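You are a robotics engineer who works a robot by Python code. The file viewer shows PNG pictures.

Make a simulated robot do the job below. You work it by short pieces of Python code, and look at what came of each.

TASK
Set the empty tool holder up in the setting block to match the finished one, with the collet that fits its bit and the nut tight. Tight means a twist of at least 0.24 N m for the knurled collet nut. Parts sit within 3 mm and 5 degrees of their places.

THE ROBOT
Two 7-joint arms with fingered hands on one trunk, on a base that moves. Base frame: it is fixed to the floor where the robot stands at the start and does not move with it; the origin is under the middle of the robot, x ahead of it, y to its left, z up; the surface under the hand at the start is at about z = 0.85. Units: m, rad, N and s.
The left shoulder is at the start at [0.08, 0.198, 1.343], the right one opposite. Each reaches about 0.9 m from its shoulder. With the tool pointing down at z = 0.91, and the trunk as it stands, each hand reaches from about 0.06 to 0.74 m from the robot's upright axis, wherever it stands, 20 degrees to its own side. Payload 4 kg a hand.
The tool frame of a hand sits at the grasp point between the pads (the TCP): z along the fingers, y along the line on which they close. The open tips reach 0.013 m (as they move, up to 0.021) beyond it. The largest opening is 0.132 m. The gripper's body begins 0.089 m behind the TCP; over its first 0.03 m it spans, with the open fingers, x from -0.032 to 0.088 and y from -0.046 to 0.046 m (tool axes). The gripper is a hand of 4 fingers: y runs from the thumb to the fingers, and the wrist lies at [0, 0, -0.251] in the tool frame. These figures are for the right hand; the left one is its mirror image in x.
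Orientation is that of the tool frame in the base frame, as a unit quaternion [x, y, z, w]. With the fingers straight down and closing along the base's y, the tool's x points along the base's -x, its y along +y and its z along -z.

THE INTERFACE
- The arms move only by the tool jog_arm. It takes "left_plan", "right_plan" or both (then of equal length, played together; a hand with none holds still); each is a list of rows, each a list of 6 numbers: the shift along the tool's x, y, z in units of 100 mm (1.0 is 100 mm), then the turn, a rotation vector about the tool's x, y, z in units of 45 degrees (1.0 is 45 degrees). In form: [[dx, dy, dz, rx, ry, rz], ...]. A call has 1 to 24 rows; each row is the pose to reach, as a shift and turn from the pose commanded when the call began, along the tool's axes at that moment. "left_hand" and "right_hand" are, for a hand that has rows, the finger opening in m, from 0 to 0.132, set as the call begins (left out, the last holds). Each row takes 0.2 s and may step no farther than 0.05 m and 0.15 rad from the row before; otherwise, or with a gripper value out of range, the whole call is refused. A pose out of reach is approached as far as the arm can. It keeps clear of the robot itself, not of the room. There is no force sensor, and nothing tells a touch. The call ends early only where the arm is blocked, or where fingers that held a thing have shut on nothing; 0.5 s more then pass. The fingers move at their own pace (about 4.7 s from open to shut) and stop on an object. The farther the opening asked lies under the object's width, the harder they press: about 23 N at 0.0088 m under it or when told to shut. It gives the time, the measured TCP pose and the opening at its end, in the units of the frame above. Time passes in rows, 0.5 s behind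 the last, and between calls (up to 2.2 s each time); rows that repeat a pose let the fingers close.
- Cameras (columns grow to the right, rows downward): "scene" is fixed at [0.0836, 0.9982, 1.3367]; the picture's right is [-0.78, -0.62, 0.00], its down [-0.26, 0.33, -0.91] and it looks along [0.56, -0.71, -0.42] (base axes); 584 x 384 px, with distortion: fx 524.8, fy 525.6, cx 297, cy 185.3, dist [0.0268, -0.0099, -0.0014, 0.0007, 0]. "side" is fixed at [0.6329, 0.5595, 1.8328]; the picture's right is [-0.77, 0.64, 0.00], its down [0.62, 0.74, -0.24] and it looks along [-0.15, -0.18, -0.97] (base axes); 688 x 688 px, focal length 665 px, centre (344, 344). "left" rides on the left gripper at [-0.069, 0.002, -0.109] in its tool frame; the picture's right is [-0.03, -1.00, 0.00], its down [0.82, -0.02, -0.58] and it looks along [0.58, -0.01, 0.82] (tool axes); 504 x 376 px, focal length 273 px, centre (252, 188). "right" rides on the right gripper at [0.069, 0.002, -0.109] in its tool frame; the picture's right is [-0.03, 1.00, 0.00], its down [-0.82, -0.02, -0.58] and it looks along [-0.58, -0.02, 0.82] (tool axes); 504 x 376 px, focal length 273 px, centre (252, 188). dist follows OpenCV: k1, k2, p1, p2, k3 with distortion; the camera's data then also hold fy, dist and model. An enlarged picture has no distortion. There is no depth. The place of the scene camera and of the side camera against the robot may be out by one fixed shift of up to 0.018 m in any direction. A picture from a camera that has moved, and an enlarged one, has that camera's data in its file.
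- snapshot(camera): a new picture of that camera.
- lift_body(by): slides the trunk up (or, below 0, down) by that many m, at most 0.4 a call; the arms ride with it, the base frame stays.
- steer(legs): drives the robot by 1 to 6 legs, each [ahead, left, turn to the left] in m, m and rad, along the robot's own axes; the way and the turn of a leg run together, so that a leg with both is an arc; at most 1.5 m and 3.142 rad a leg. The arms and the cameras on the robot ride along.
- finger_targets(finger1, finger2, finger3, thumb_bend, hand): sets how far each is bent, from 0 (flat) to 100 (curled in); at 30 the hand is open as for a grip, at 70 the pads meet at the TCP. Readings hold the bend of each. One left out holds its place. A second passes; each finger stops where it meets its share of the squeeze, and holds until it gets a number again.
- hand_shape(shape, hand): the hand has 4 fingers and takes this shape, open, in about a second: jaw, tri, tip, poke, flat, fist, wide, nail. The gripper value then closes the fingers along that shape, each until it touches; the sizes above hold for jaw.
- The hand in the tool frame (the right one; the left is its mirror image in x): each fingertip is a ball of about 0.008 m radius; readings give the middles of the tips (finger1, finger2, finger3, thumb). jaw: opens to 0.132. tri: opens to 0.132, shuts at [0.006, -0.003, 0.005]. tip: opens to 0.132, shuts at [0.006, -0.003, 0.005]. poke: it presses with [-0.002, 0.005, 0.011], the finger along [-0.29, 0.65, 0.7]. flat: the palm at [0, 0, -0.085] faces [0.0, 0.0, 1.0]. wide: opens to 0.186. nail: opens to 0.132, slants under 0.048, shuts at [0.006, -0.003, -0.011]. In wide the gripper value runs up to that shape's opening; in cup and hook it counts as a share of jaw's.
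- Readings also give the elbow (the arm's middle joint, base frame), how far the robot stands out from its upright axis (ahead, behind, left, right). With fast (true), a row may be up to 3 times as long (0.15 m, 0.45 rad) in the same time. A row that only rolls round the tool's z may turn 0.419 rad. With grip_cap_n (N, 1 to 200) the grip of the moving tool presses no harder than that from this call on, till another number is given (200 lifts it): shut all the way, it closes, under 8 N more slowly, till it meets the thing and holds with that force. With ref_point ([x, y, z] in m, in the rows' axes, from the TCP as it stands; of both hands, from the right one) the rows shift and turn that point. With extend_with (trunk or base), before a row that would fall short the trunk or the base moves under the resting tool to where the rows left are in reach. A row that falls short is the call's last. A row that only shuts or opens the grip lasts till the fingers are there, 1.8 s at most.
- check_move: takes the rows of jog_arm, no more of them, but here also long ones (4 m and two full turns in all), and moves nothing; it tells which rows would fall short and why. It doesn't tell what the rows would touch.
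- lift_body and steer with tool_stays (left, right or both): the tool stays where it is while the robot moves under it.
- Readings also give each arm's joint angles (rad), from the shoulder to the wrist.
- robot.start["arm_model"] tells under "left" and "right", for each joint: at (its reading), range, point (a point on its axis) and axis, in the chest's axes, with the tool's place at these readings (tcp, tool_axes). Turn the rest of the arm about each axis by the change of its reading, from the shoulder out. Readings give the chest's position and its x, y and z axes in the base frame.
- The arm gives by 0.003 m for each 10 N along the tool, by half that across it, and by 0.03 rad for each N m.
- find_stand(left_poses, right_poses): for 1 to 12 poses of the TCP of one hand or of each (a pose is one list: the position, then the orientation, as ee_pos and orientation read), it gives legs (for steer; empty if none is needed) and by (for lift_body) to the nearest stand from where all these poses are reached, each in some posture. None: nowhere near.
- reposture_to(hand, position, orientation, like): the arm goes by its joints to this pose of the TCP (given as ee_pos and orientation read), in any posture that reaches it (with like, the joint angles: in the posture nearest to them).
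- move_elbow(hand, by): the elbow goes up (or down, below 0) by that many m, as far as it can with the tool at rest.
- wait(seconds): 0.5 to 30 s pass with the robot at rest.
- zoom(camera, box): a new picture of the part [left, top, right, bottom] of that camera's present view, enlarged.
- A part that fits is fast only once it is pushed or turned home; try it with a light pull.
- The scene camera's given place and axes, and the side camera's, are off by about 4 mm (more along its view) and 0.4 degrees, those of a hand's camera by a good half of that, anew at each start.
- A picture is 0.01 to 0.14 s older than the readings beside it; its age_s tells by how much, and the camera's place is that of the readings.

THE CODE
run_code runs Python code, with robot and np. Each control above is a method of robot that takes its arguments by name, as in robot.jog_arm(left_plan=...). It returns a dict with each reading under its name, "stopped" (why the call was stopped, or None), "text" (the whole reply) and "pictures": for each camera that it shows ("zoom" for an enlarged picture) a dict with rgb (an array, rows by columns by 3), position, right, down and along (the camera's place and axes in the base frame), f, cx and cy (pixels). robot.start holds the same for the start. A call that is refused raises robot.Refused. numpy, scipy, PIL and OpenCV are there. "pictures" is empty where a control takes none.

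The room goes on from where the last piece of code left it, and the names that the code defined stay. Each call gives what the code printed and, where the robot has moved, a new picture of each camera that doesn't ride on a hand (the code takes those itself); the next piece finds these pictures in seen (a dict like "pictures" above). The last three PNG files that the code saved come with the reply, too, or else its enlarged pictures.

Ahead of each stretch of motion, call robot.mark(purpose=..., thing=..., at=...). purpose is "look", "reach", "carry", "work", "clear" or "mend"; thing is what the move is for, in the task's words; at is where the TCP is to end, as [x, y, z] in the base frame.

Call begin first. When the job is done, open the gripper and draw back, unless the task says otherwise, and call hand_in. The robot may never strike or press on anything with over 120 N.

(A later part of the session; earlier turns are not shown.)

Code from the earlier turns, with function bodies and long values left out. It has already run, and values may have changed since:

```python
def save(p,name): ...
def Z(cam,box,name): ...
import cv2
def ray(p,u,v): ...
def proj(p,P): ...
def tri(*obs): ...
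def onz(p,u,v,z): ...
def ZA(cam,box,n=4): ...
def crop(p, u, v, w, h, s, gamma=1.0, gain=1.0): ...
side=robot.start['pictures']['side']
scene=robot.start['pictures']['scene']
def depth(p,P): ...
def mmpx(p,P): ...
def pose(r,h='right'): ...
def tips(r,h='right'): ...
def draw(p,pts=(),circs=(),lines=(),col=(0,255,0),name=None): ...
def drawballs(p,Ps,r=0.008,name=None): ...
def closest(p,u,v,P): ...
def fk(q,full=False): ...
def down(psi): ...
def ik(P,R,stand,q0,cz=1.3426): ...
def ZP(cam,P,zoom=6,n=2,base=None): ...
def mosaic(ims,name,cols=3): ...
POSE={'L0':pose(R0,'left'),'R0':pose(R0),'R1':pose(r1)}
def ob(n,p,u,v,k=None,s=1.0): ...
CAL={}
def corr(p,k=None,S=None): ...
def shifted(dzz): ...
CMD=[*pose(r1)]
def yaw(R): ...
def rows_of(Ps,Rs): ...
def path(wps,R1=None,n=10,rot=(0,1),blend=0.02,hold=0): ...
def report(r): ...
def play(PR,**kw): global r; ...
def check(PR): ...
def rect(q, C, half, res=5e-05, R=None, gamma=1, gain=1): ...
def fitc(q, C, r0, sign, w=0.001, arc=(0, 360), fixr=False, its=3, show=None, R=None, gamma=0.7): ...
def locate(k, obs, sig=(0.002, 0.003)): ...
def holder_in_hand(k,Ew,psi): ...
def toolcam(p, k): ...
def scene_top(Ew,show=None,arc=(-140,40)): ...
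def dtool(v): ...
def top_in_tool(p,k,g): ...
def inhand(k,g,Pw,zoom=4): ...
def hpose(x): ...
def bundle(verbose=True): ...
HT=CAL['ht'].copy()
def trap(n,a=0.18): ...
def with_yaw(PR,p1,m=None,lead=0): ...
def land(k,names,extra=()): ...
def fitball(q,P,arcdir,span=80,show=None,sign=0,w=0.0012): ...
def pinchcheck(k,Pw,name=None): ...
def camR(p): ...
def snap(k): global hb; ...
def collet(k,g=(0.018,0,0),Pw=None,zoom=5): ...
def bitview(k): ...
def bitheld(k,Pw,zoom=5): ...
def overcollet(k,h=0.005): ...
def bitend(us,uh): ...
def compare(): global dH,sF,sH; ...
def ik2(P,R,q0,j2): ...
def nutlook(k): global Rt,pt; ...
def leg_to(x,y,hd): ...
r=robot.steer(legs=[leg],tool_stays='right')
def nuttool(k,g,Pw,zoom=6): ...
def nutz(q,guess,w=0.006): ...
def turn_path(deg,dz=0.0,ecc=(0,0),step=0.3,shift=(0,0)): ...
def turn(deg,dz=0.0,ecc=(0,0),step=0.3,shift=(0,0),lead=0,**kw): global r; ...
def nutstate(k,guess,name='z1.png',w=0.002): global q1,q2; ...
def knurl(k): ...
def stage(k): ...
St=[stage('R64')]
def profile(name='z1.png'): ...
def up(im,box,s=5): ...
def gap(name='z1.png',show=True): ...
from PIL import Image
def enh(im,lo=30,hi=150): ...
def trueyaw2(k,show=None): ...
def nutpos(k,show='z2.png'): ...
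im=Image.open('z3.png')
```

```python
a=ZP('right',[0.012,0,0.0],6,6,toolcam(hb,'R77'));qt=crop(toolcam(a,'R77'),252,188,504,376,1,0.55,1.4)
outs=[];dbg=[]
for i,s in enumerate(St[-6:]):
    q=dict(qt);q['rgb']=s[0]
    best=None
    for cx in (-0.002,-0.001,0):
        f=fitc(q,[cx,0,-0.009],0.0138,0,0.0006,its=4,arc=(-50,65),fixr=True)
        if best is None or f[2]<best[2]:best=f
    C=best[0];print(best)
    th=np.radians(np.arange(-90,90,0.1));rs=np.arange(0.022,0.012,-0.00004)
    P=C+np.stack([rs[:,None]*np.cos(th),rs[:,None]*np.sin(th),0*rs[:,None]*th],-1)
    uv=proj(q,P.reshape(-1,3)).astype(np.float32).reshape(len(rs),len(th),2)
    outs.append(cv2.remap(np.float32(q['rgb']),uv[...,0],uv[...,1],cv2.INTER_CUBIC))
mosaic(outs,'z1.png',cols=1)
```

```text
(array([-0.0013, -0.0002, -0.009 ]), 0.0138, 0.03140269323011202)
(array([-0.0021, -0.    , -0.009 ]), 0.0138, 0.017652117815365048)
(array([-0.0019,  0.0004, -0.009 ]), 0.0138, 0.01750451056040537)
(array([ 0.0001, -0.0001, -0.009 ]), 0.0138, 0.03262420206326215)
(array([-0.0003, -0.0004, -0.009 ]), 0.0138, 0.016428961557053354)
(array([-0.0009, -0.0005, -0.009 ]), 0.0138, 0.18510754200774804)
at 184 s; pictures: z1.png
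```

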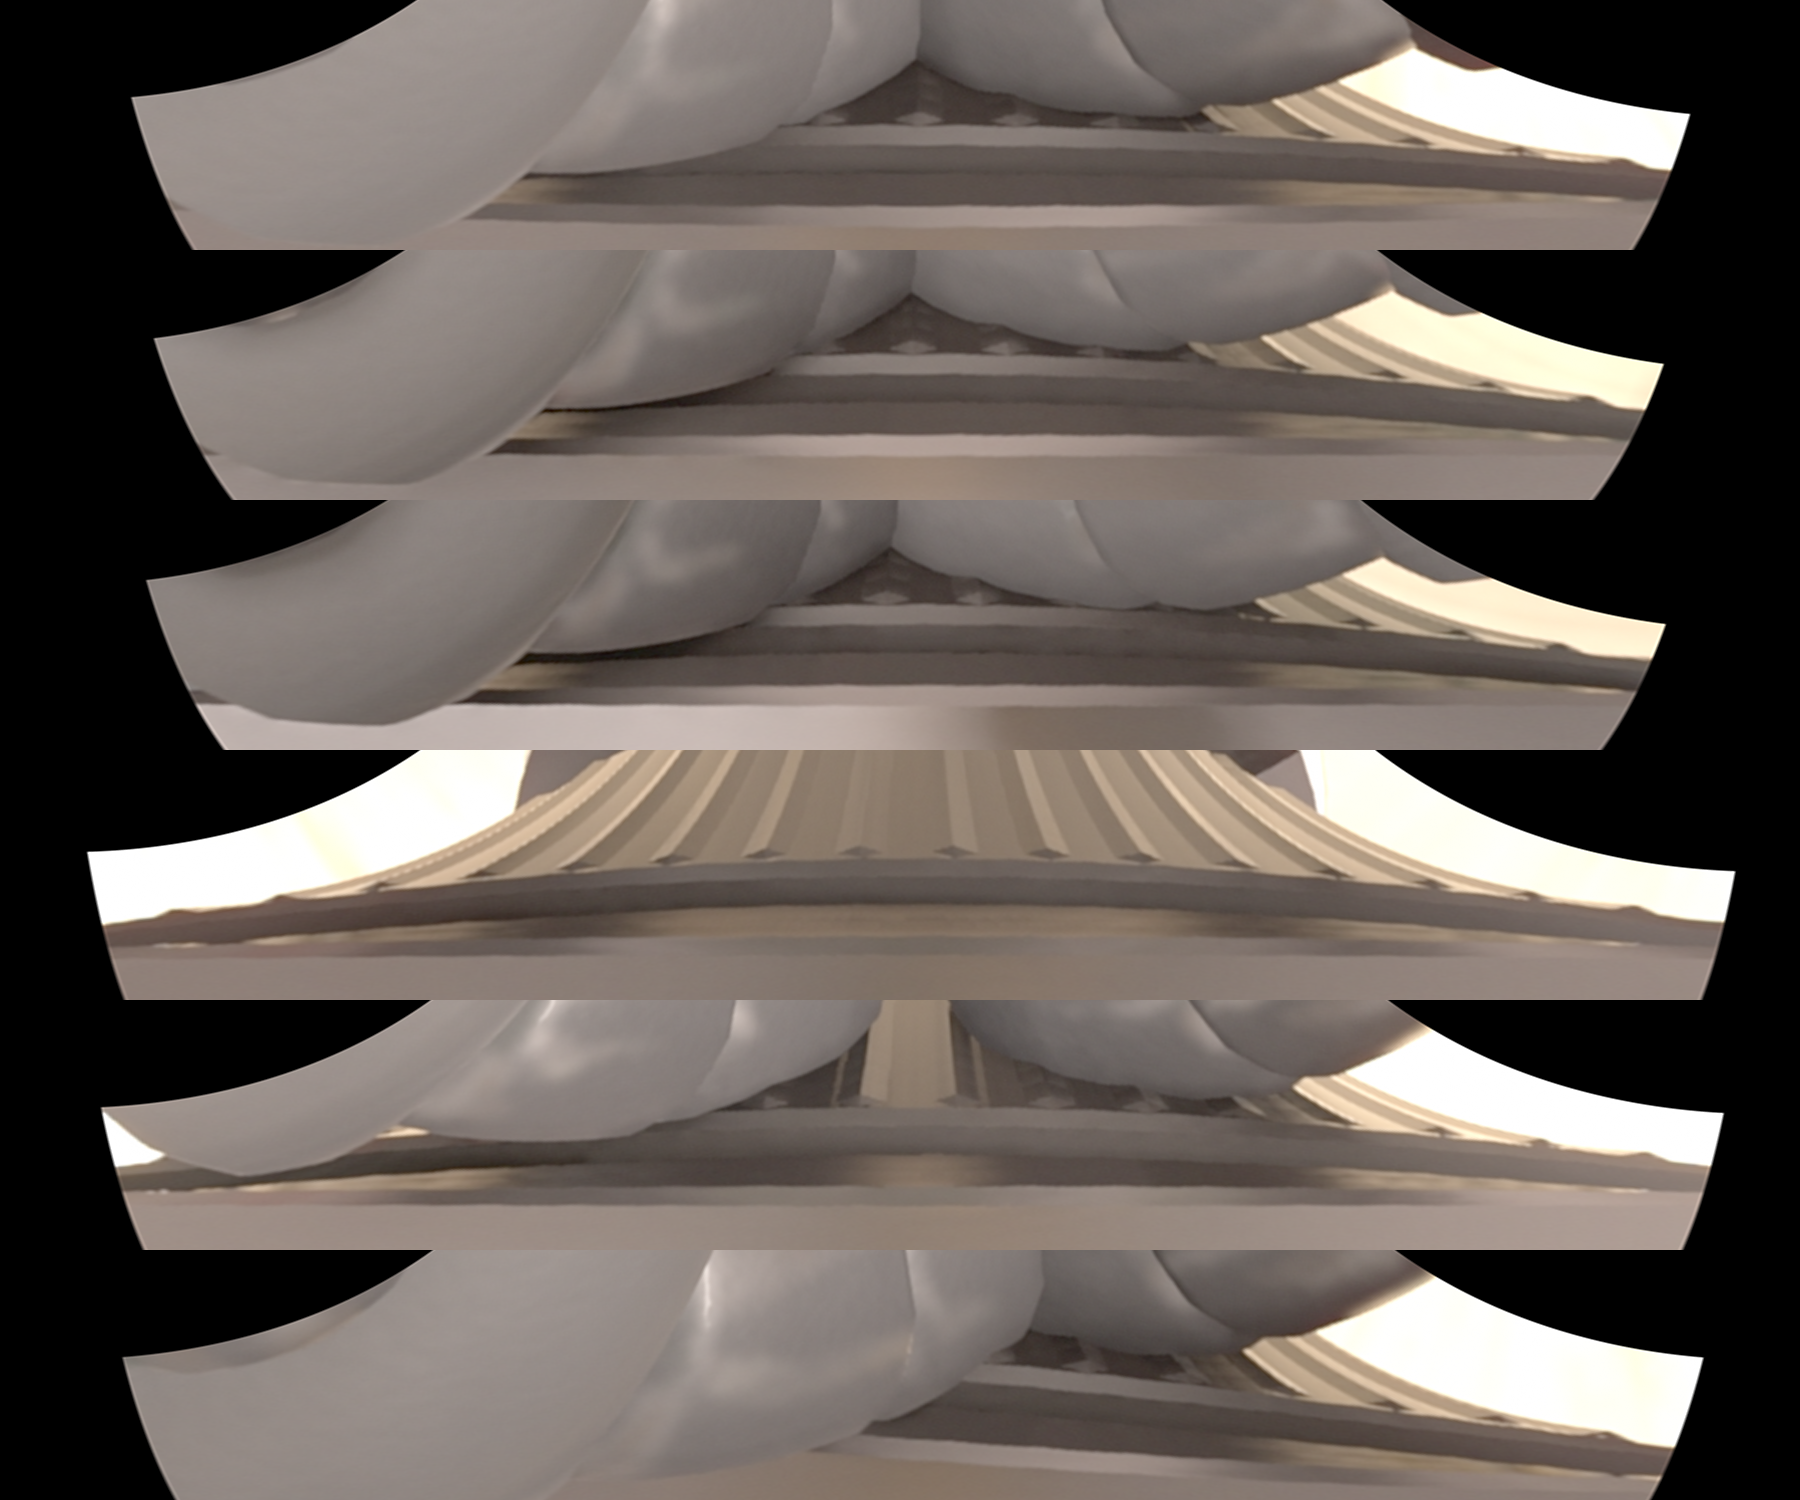

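```python
turn(14,-0.0001,(-0.0003,-0.0002),0.12)
St.append(stage('R78'))
mosaic([s[1] for s in St[-3:]],'z1.png');mosaic([s[0] for s in St[-3:]],'z3.png');mosaic([up(s[0],(340,190,504,376),3.5) for s in St[-3:]],'z2.png')
```

```text
t 185.1 stopped None pos [0.4511 0.6263 0.9808] yaw -18.64 err mm [ 1.  -0.  -1.9] rot err mrad [-5.  -5.2 23.7] open 0.0061
   q [-0.569, 0.745, 0.169, 1.075, 2.047, 2.627, 1.698] chest z 1.3419 tips [[0.0178, 0.0074, 0.0035], [-0.0175, 0.0073, 0.004], [-0.018, -0.0098, 0.0044], [0.0211, -0.0007, 0.0006]] [71.0, 71.0, 69.0, 70.0]
["right joints allow a turn about the tool's z of: [1.222, -5.061]"]
   scr1 [-0.76 -0.43  0.  ] 2.28 0.018
   scr2 [-1.04 -0.88  0.  ] 2.28 0.016
   scr3 [-0.59 -0.81  0.  ] 2.28 0.016
  yaw lag mrad (np.float64(24.1), 3)
at 185 s; pictures: scene, side, z1.png, z3.png, z2.png
```

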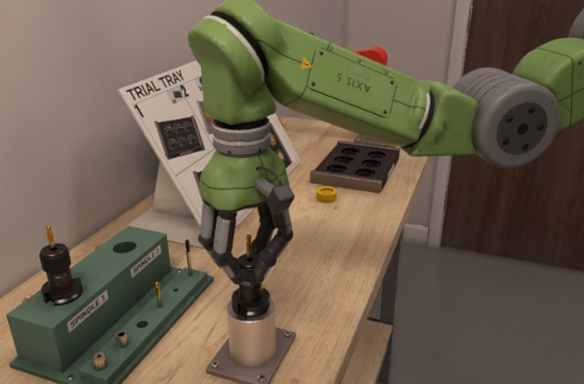

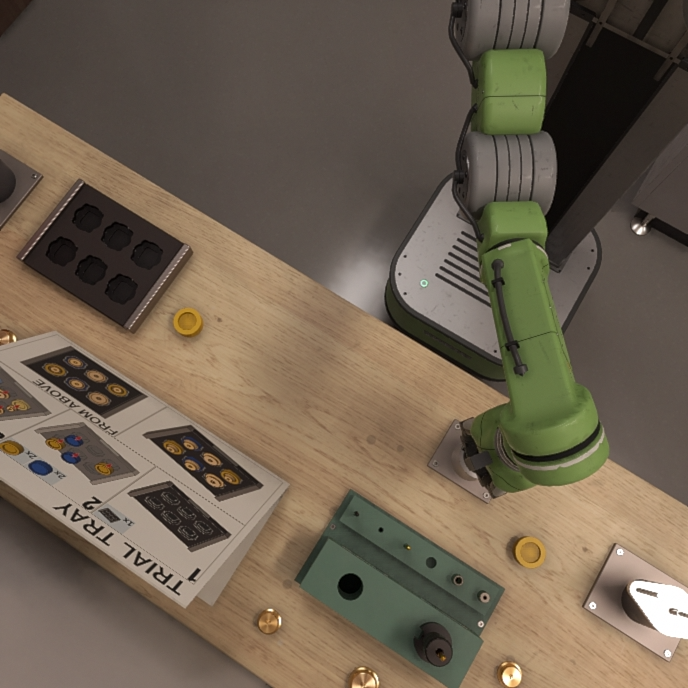

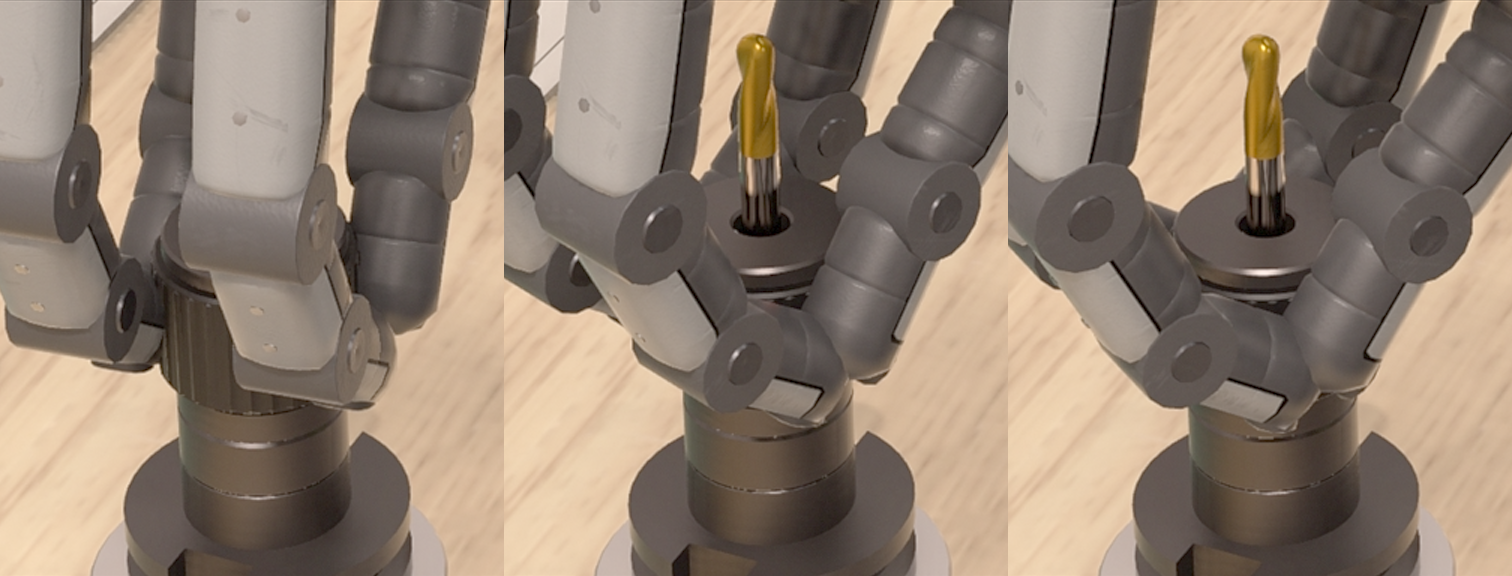

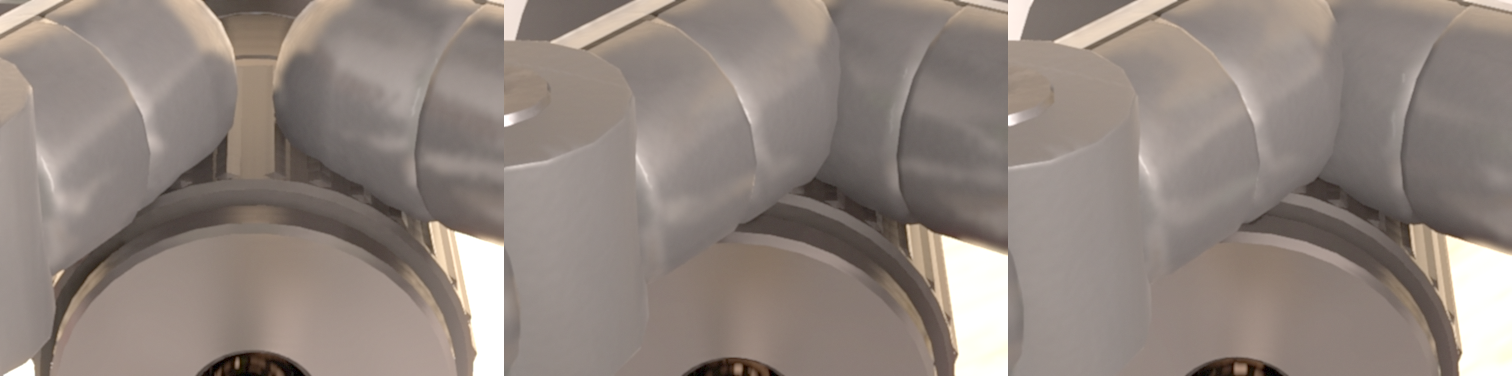

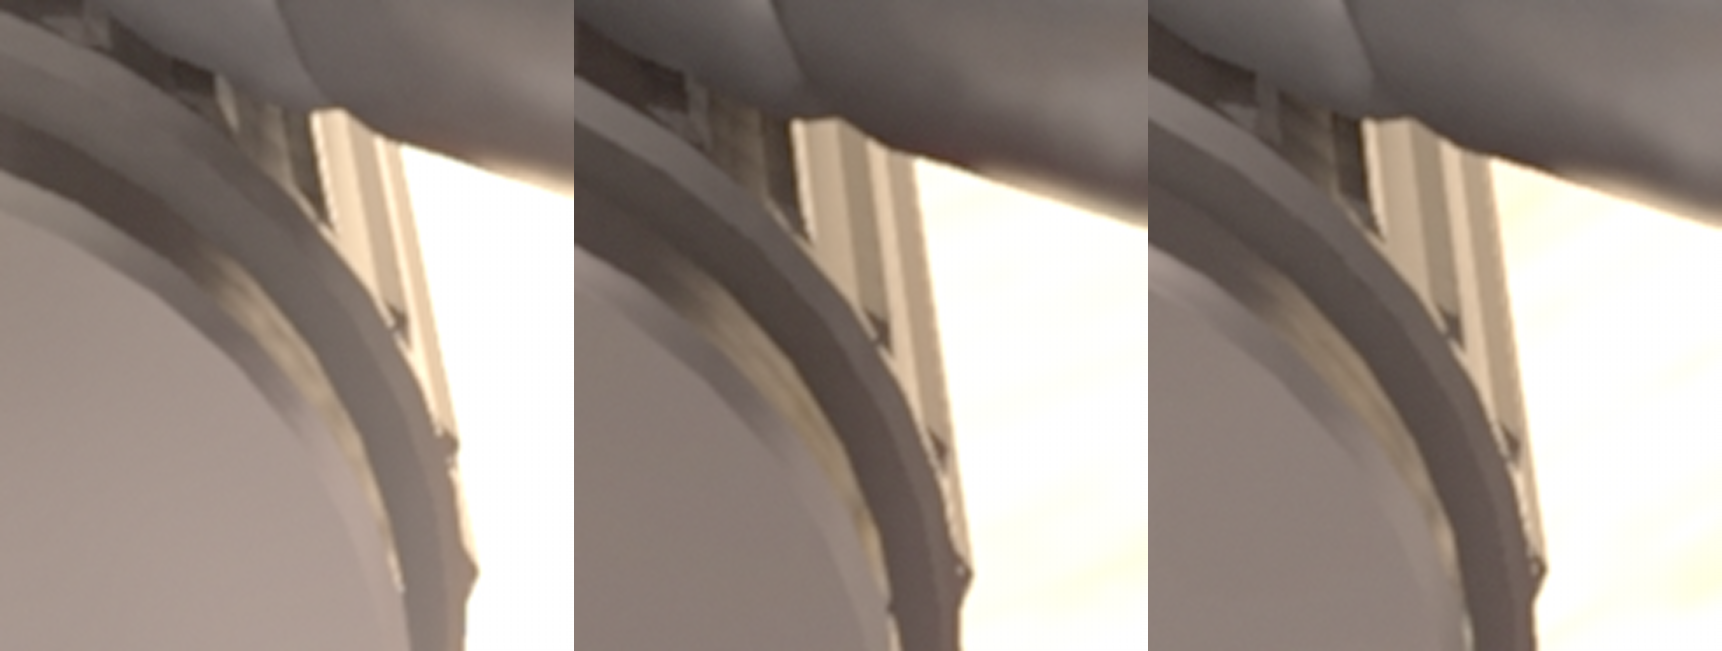

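```python
P0=CMD[0].copy();Pend=np.array([0.435,0.565,1.125])
PR=path([P0+[0,0,0.105],Pend],n=8)
for p in PR[0]:print(p)
print(check(PR))
```

```text
[0.4501 0.6263 0.9902]
[0.4501 0.6263 1.01  ]
[0.4501 0.6263 1.038 ]
[0.4501 0.6262 1.0701]
[0.4464 0.6112 1.0968]
[0.4406 0.5878 1.1111]
[0.4365 0.5713 1.1212]
[0.435 0.565 1.125]
every row is in reach
right fingertips at the last pose, as now bent (base frame): [[0.42, 0.579, 1.121], [0.453, 0.566, 1.12], [0.448, 0.55, 1.119], [0.414, 0.572, 1.124]]
None
at 185 s; pictures: scene, side
```

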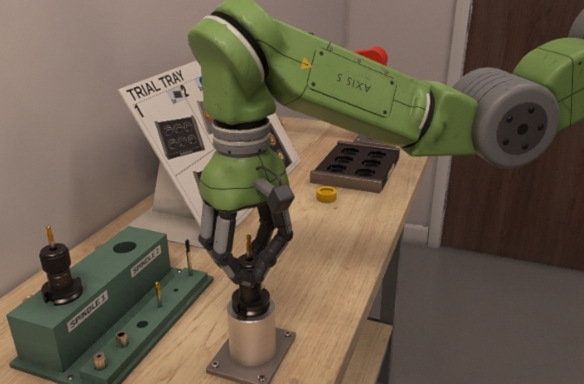

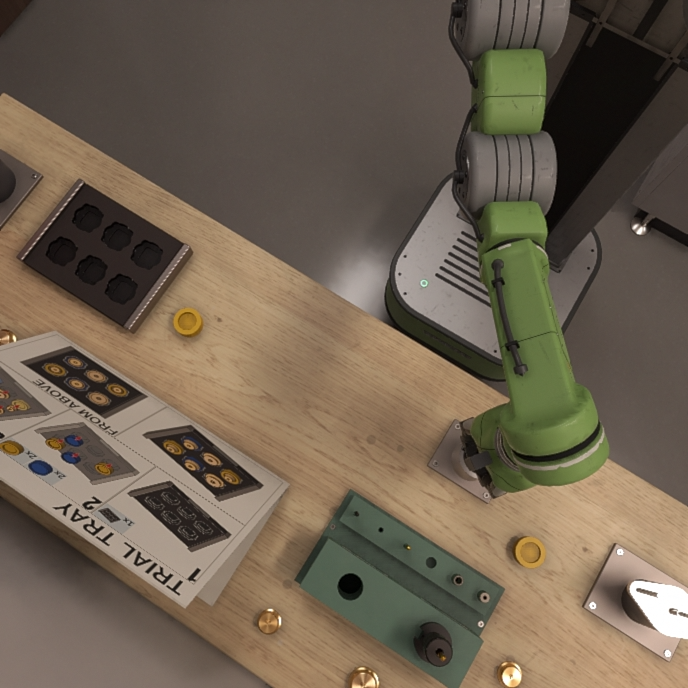

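```python
robot.mark(purpose='clear',thing='knurled collet nut',at=[float(x) for x in Pend])
play(path([CMD[0]],n=1),right_hand=0.036)
tips=np.array(r['right_fingertips'])
if r['stopped'] is None and np.abs(tips[:,1]).min()>0.02:
    play(path([P0+[0,0,0.105],Pend],n=8),right_hand=0.08)
profile('z1.png')
gap('z3.png');im=Image.open('z3.png');im.resize((im.size[0]*3//4,im.size[1]*3//4)).save('z3.png')
```

```text
t 186.4 stopped None pos [0.4499 0.6275 0.9828] yaw -20.04 err mm [-0.2  1.2  0.1] rot err mrad [-2.   0.3 -0.6] open 0.0374
   q [-0.565, 0.749, 0.166, 1.073, 2.047, 2.635, 1.716] chest z 1.341 tips [[0.0183, 0.0255, 0.005], [-0.019, 0.026, 0.0053], [-0.0179, -0.0266, 0.0045], [0.0181, -0.0265, 0.0055]] [59.0, 59.0, 59.0, 59.0]
t 188.4 stopped None pos [0.4322 0.5666 1.1253] yaw -20.04 err mm [-2.8  1.6  0.3] rot err mrad [-0.3 -2.  -0.6] open 0.0777
   q [-0.517, 0.412, 1.417, 0.237, 1.827, 2.88, 1.443] chest z 1.341 tips [[0.0183, 0.0476, 0.0055], [-0.0184, 0.0482, 0.0044], [-0.0188, -0.0477, 0.0056], [0.0189, -0.048, 0.0055]] [46.0, 46.0, 46.0, 47.0]
[(np.float64(966.42), 0.7), (np.float64(965.94), -2.9), (np.float64(965.46), 4.0), (np.float64(960.9), -0.5), (np.float64(960.3), 13.7), (np.float64(959.4), -14.0), (np.float64(958.8), 1.1), (np.float64(950.76), 0.7), (np.float64(950.16), 12.2), (np.float64(949.74), -12.8), (np.float64(949.26), 1.0), (np.float64(932.7), 2.8), (np.float64(928.62), -1.7), (np.float64(928.26), 2.0), (np.float64(927.36), -1.0), (np.float64(926.76), 14.5), (np.float64(926.22), -1.0), (np.float64(925.8), 0.8)]
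[(np.float64(967.2), -1.8), (np.float64(966.48), -1.3), (np.float64(965.7), 4.2), (np.float64(961.02), -0.9), (np.float64(960.48), 13.6), (np.float64(959.64), -12.4), (np.float64(959.1), 0.7), (np.float64(950.88), -2.5), (np.float64(950.46), 13.4), (np.float64(950.04), -12.3), (np.float64(949.56), 0.7), (np.float64(940.32), 1.1), (np.float64(934.14), 0.7), (np.float64(930.06), -3.0), (np.float64(929.52), 1.7), (np.float64(928.5), -0.5), (np.float64(927.96), 10.9), (np.float64(927.48), -0.7), (np.float64(927.0), 0.7)]
at 188 s; pictures: scene, side, z1.png, z3.png
```

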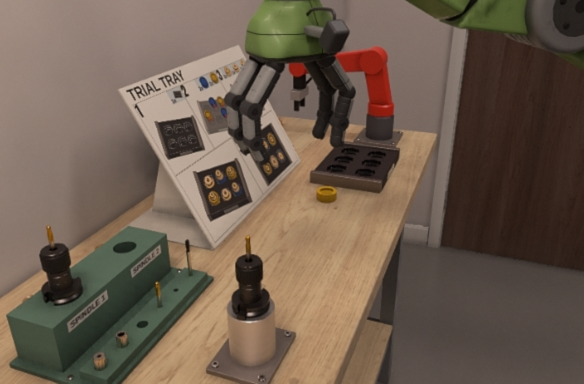

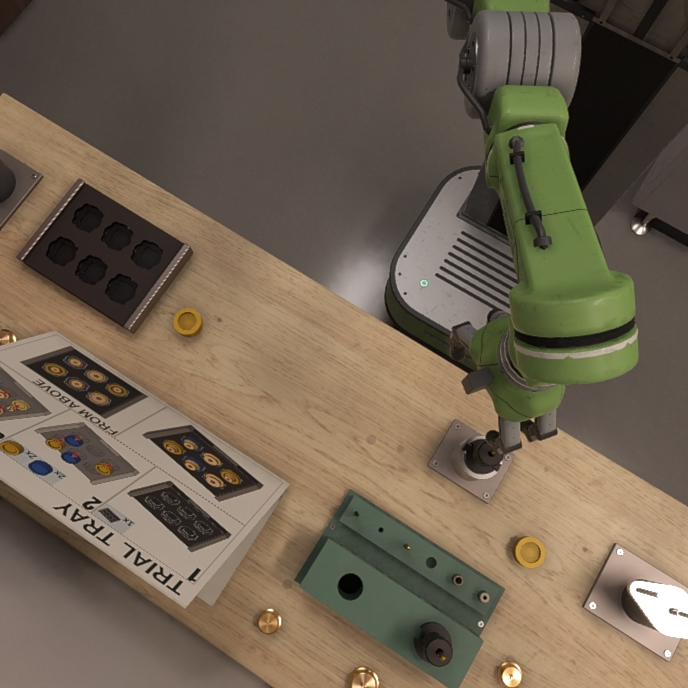

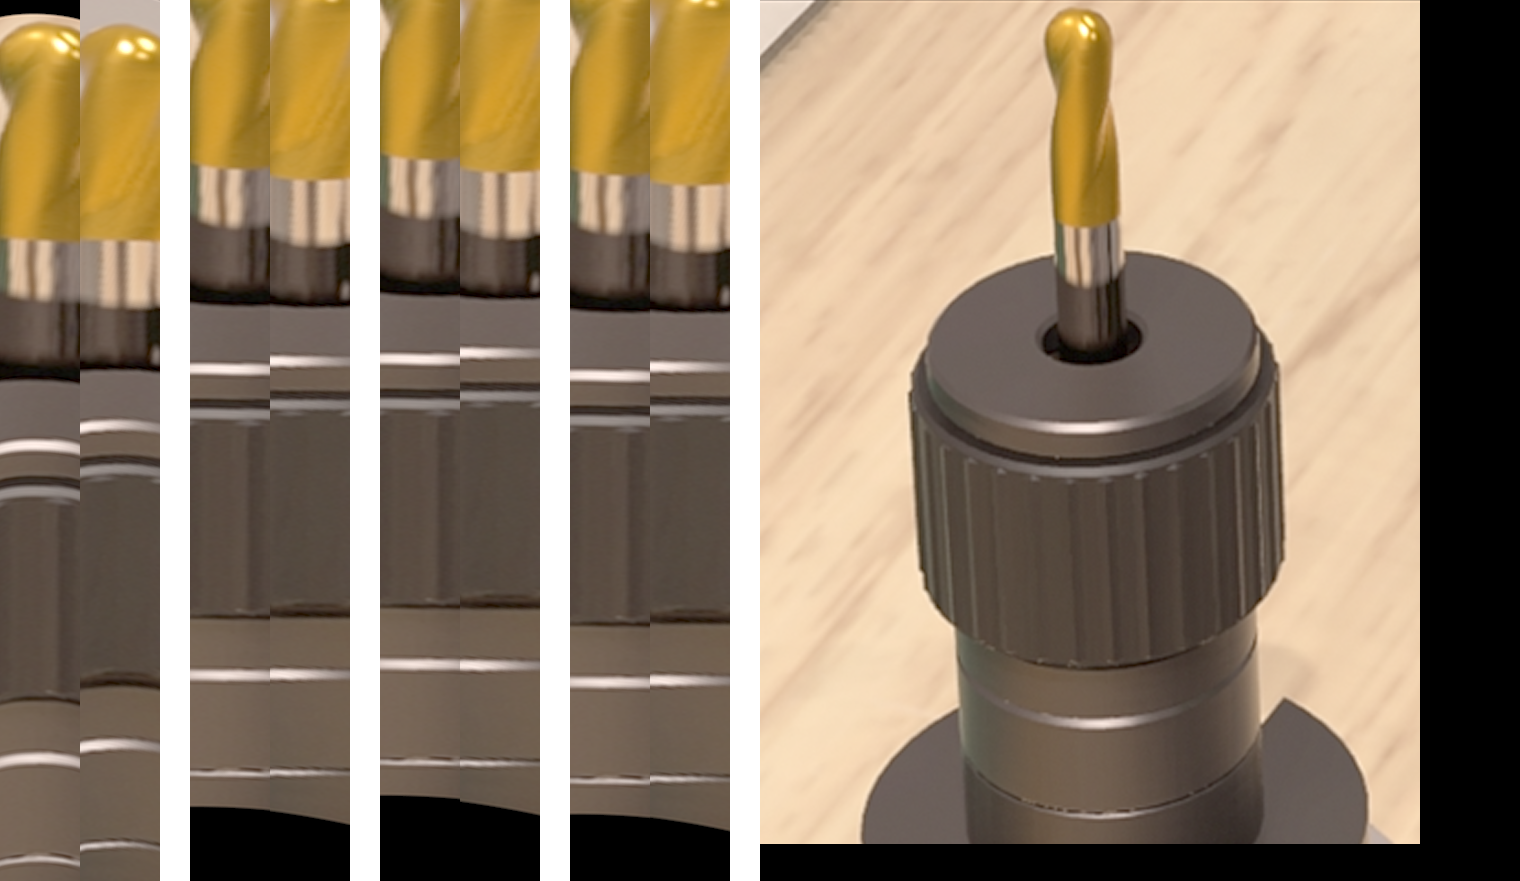

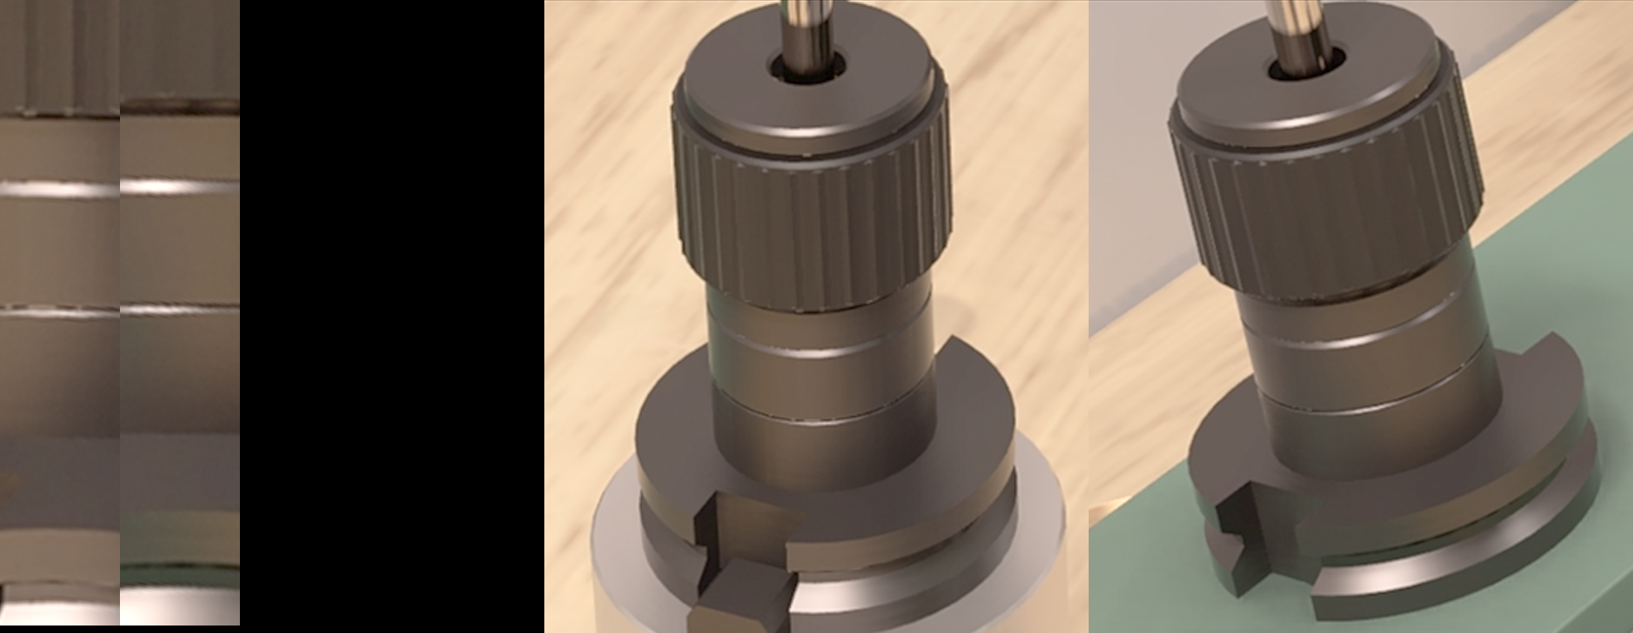

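```python
st=robot.start['pictures']
now_s=robot.snapshot(camera='scene')['pictures']['scene'];now_d=robot.snapshot(camera='side')['pictures']['side']
mosaic([st['scene']['rgb'],now_s['rgb'],st['side']['rgb'],now_d['rgb']],'z1.png',cols=2)
sA=corr(ZP('scene',[HT[0],HT[1],0.965],3,3,corr(scene)));dA=corr(ZP('side',HT,6,3,corr(side)))
snap('R79');hA=corr(ZP('right',[HT[0],HT[1],0.97],3,3,corr(hb,'R79')),'R79')
ims=[]
for q in (sA,dA,hA):
    im=np.ascontiguousarray(np.clip(255*(np.asarray(q['rgb'],float)*1.3/255)**0.6,0,255).astype(np.uint8))
    for z in (0.9902,1.0235):
        u,v=proj(q,[HT[0],HT[1],z]);cv2.drawMarker(im,(int(round(u)),int(round(v))),(255,0,0),cv2.MARKER_CROSS,9,1)
    ims.append(im)
dC=corr(ZP('side',(CAL['col_big']+CAL['col_small'])/2,6,4,corr(side)));sh=[]
for n,r0 in (('col_big',0.004),('col_small',0.002)):print(n,fitc(dC,CAL[n],r0,1,0.001,its=4,show=sh))
mosaic([cv2.resize(i,None,fx=0.95,fy=0.95) for i in ims]+[cv2.resize(np.float32(dC['rgb']),None,fx=0.95,fy=0.95)]+sh,'z2.png')
```

```text
col_big (array([0.5747, 0.7295, 0.887 ]), np.float64(0.00475857442750016), 0.01648426963108459)
col_small (array([0.5626, 0.7675, 0.887 ]), np.float64(0.0027678817347164294), 0.016322432850792573)
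at 188 s; pictures: z1.png, z2.png
```

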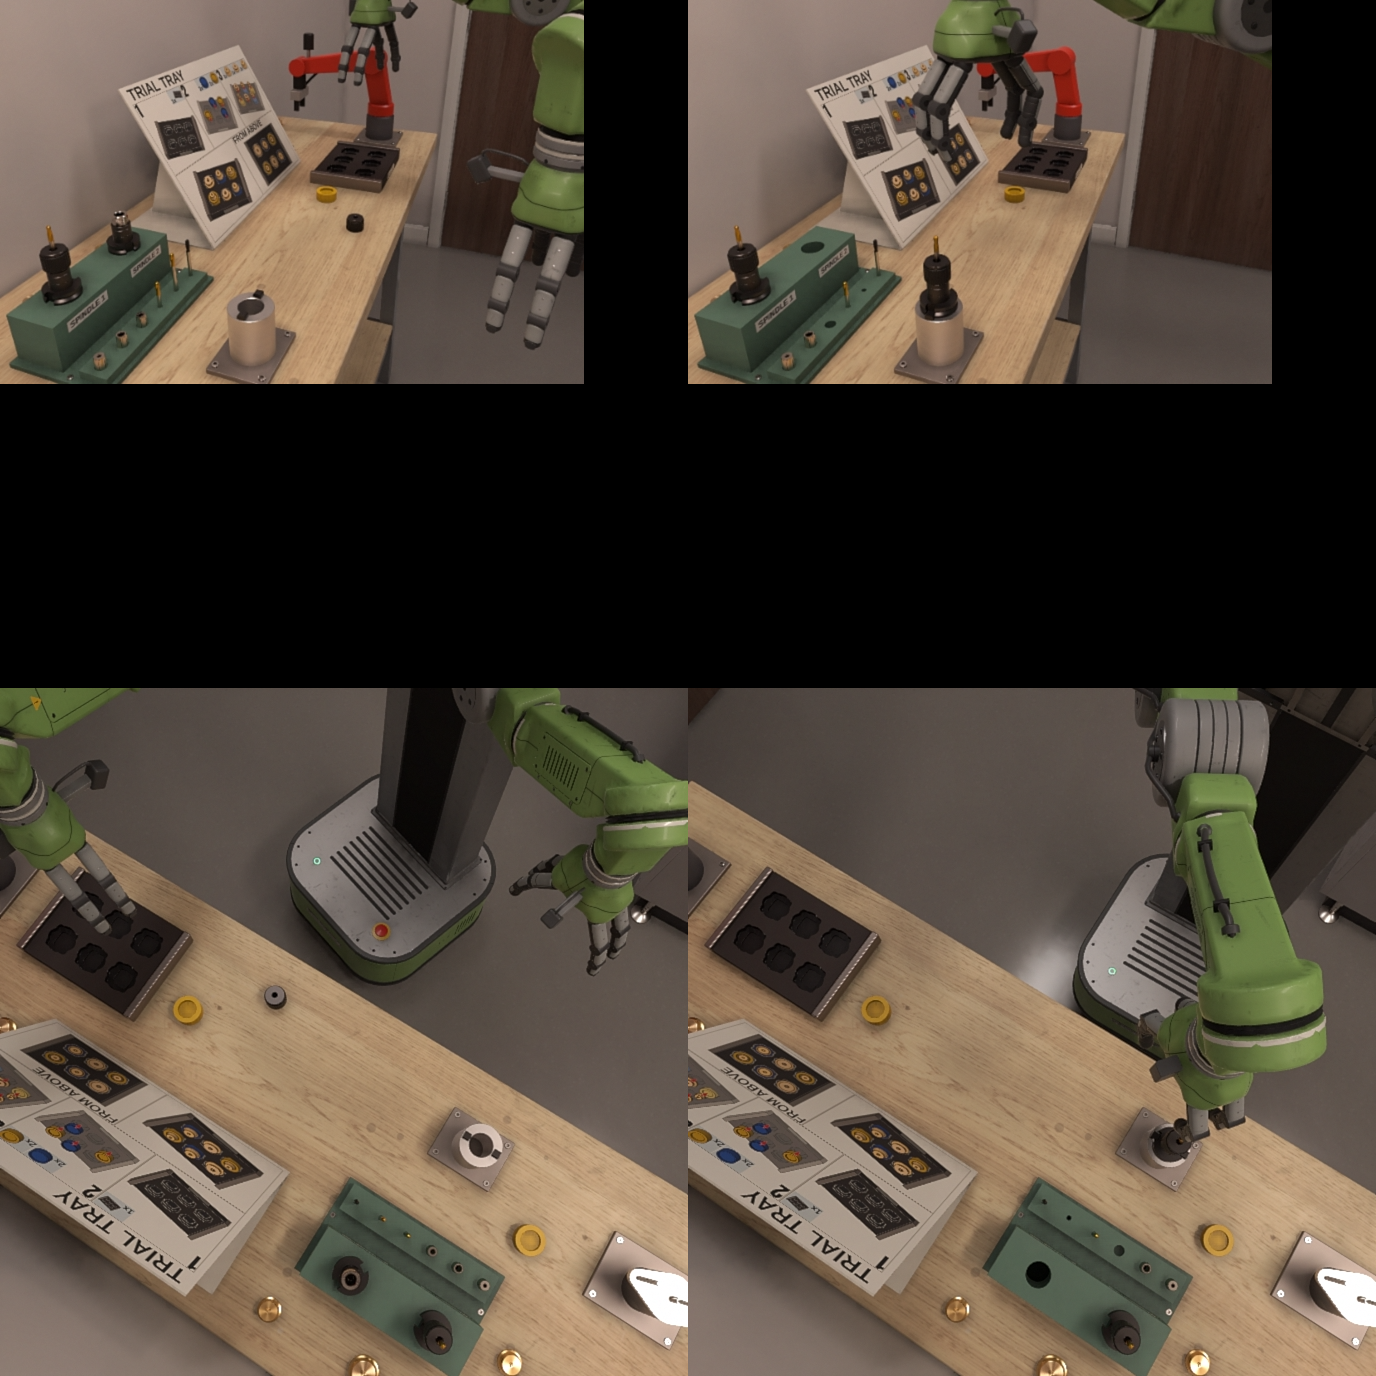

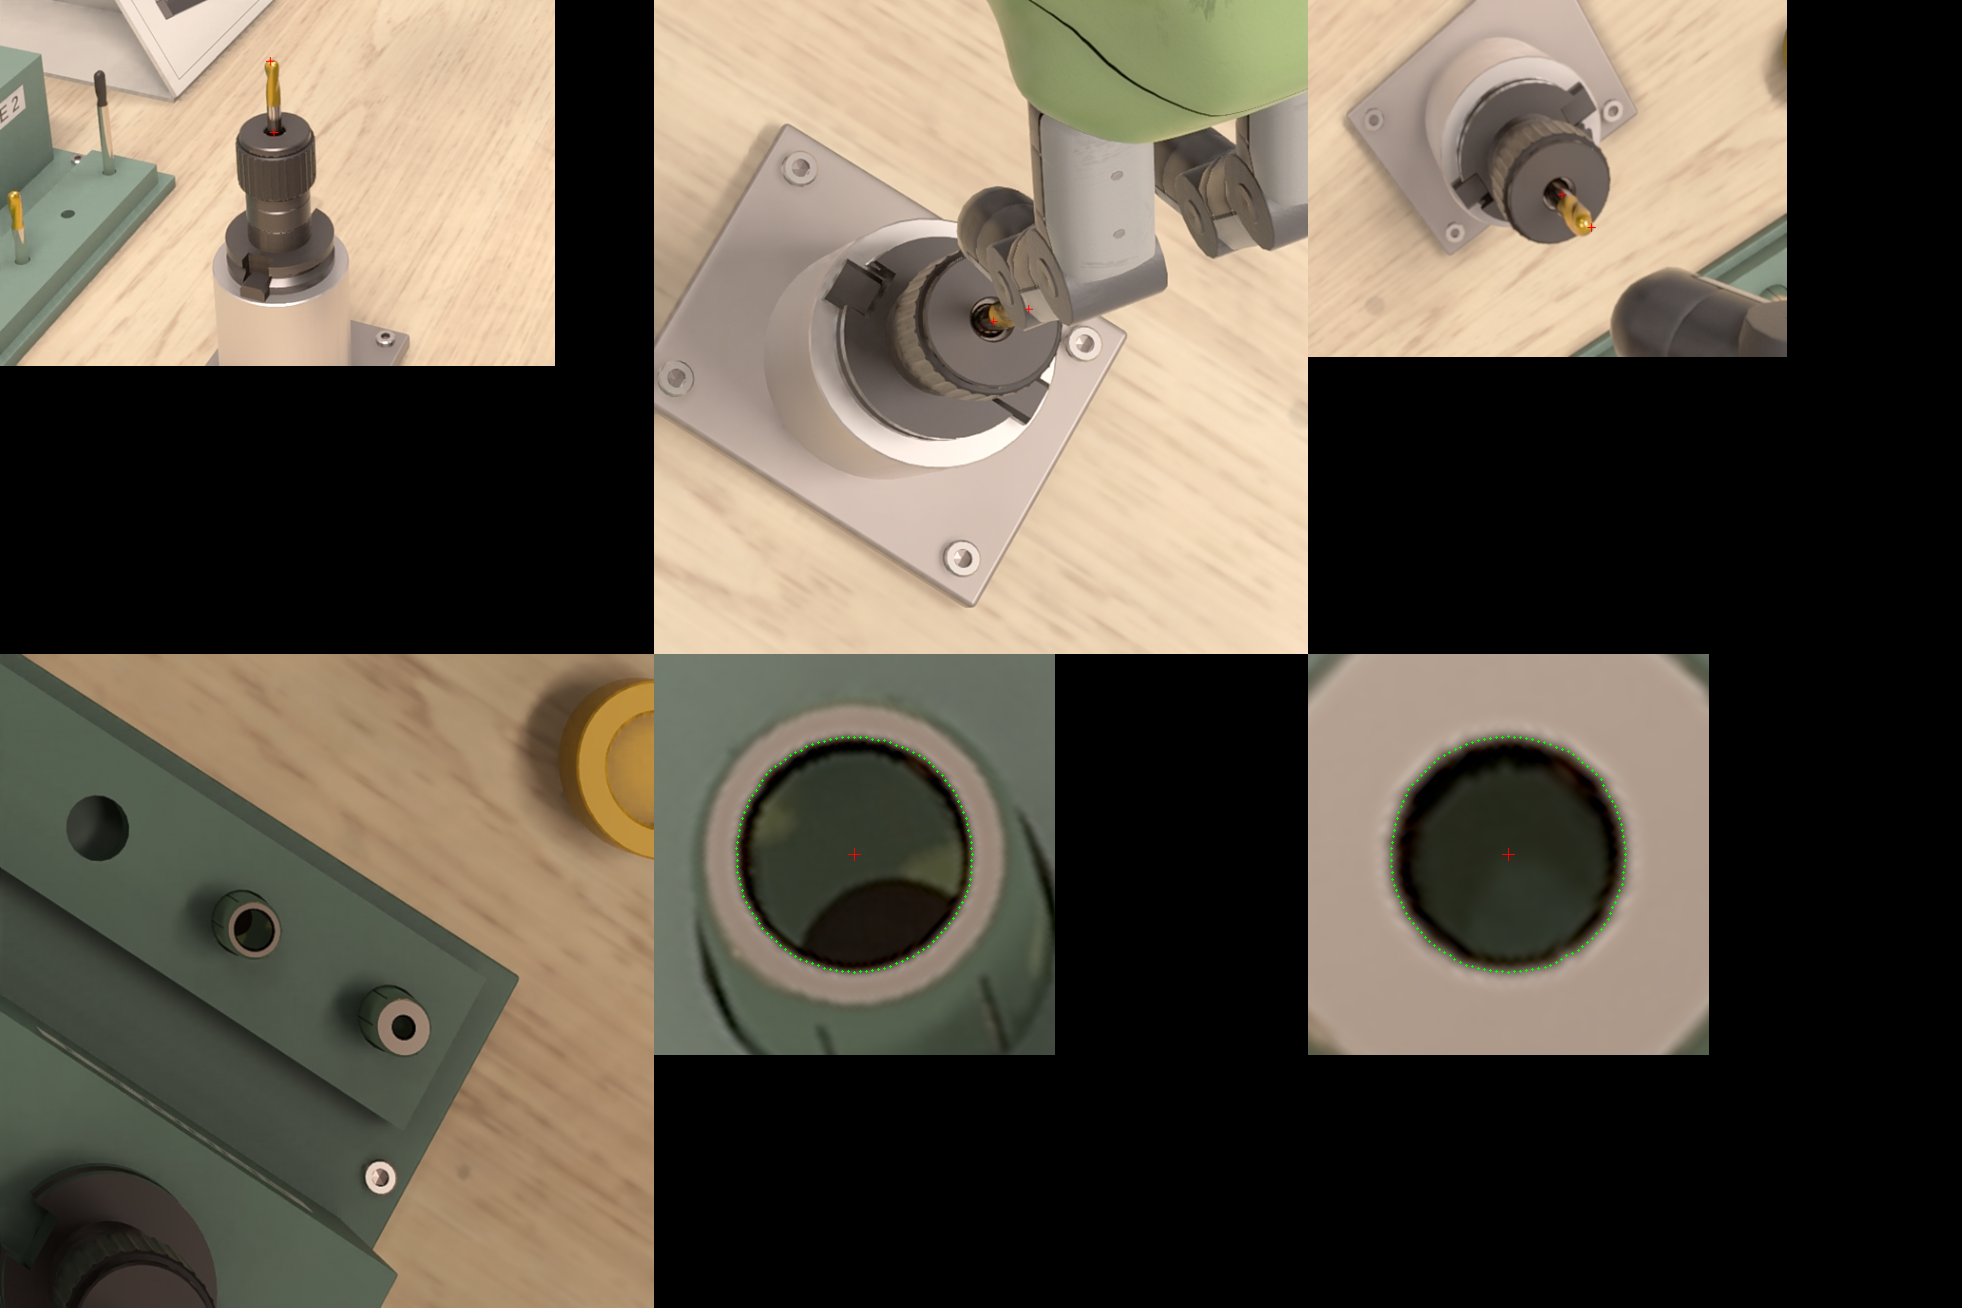

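Request:
hand_in()

```text
Handed in.
```

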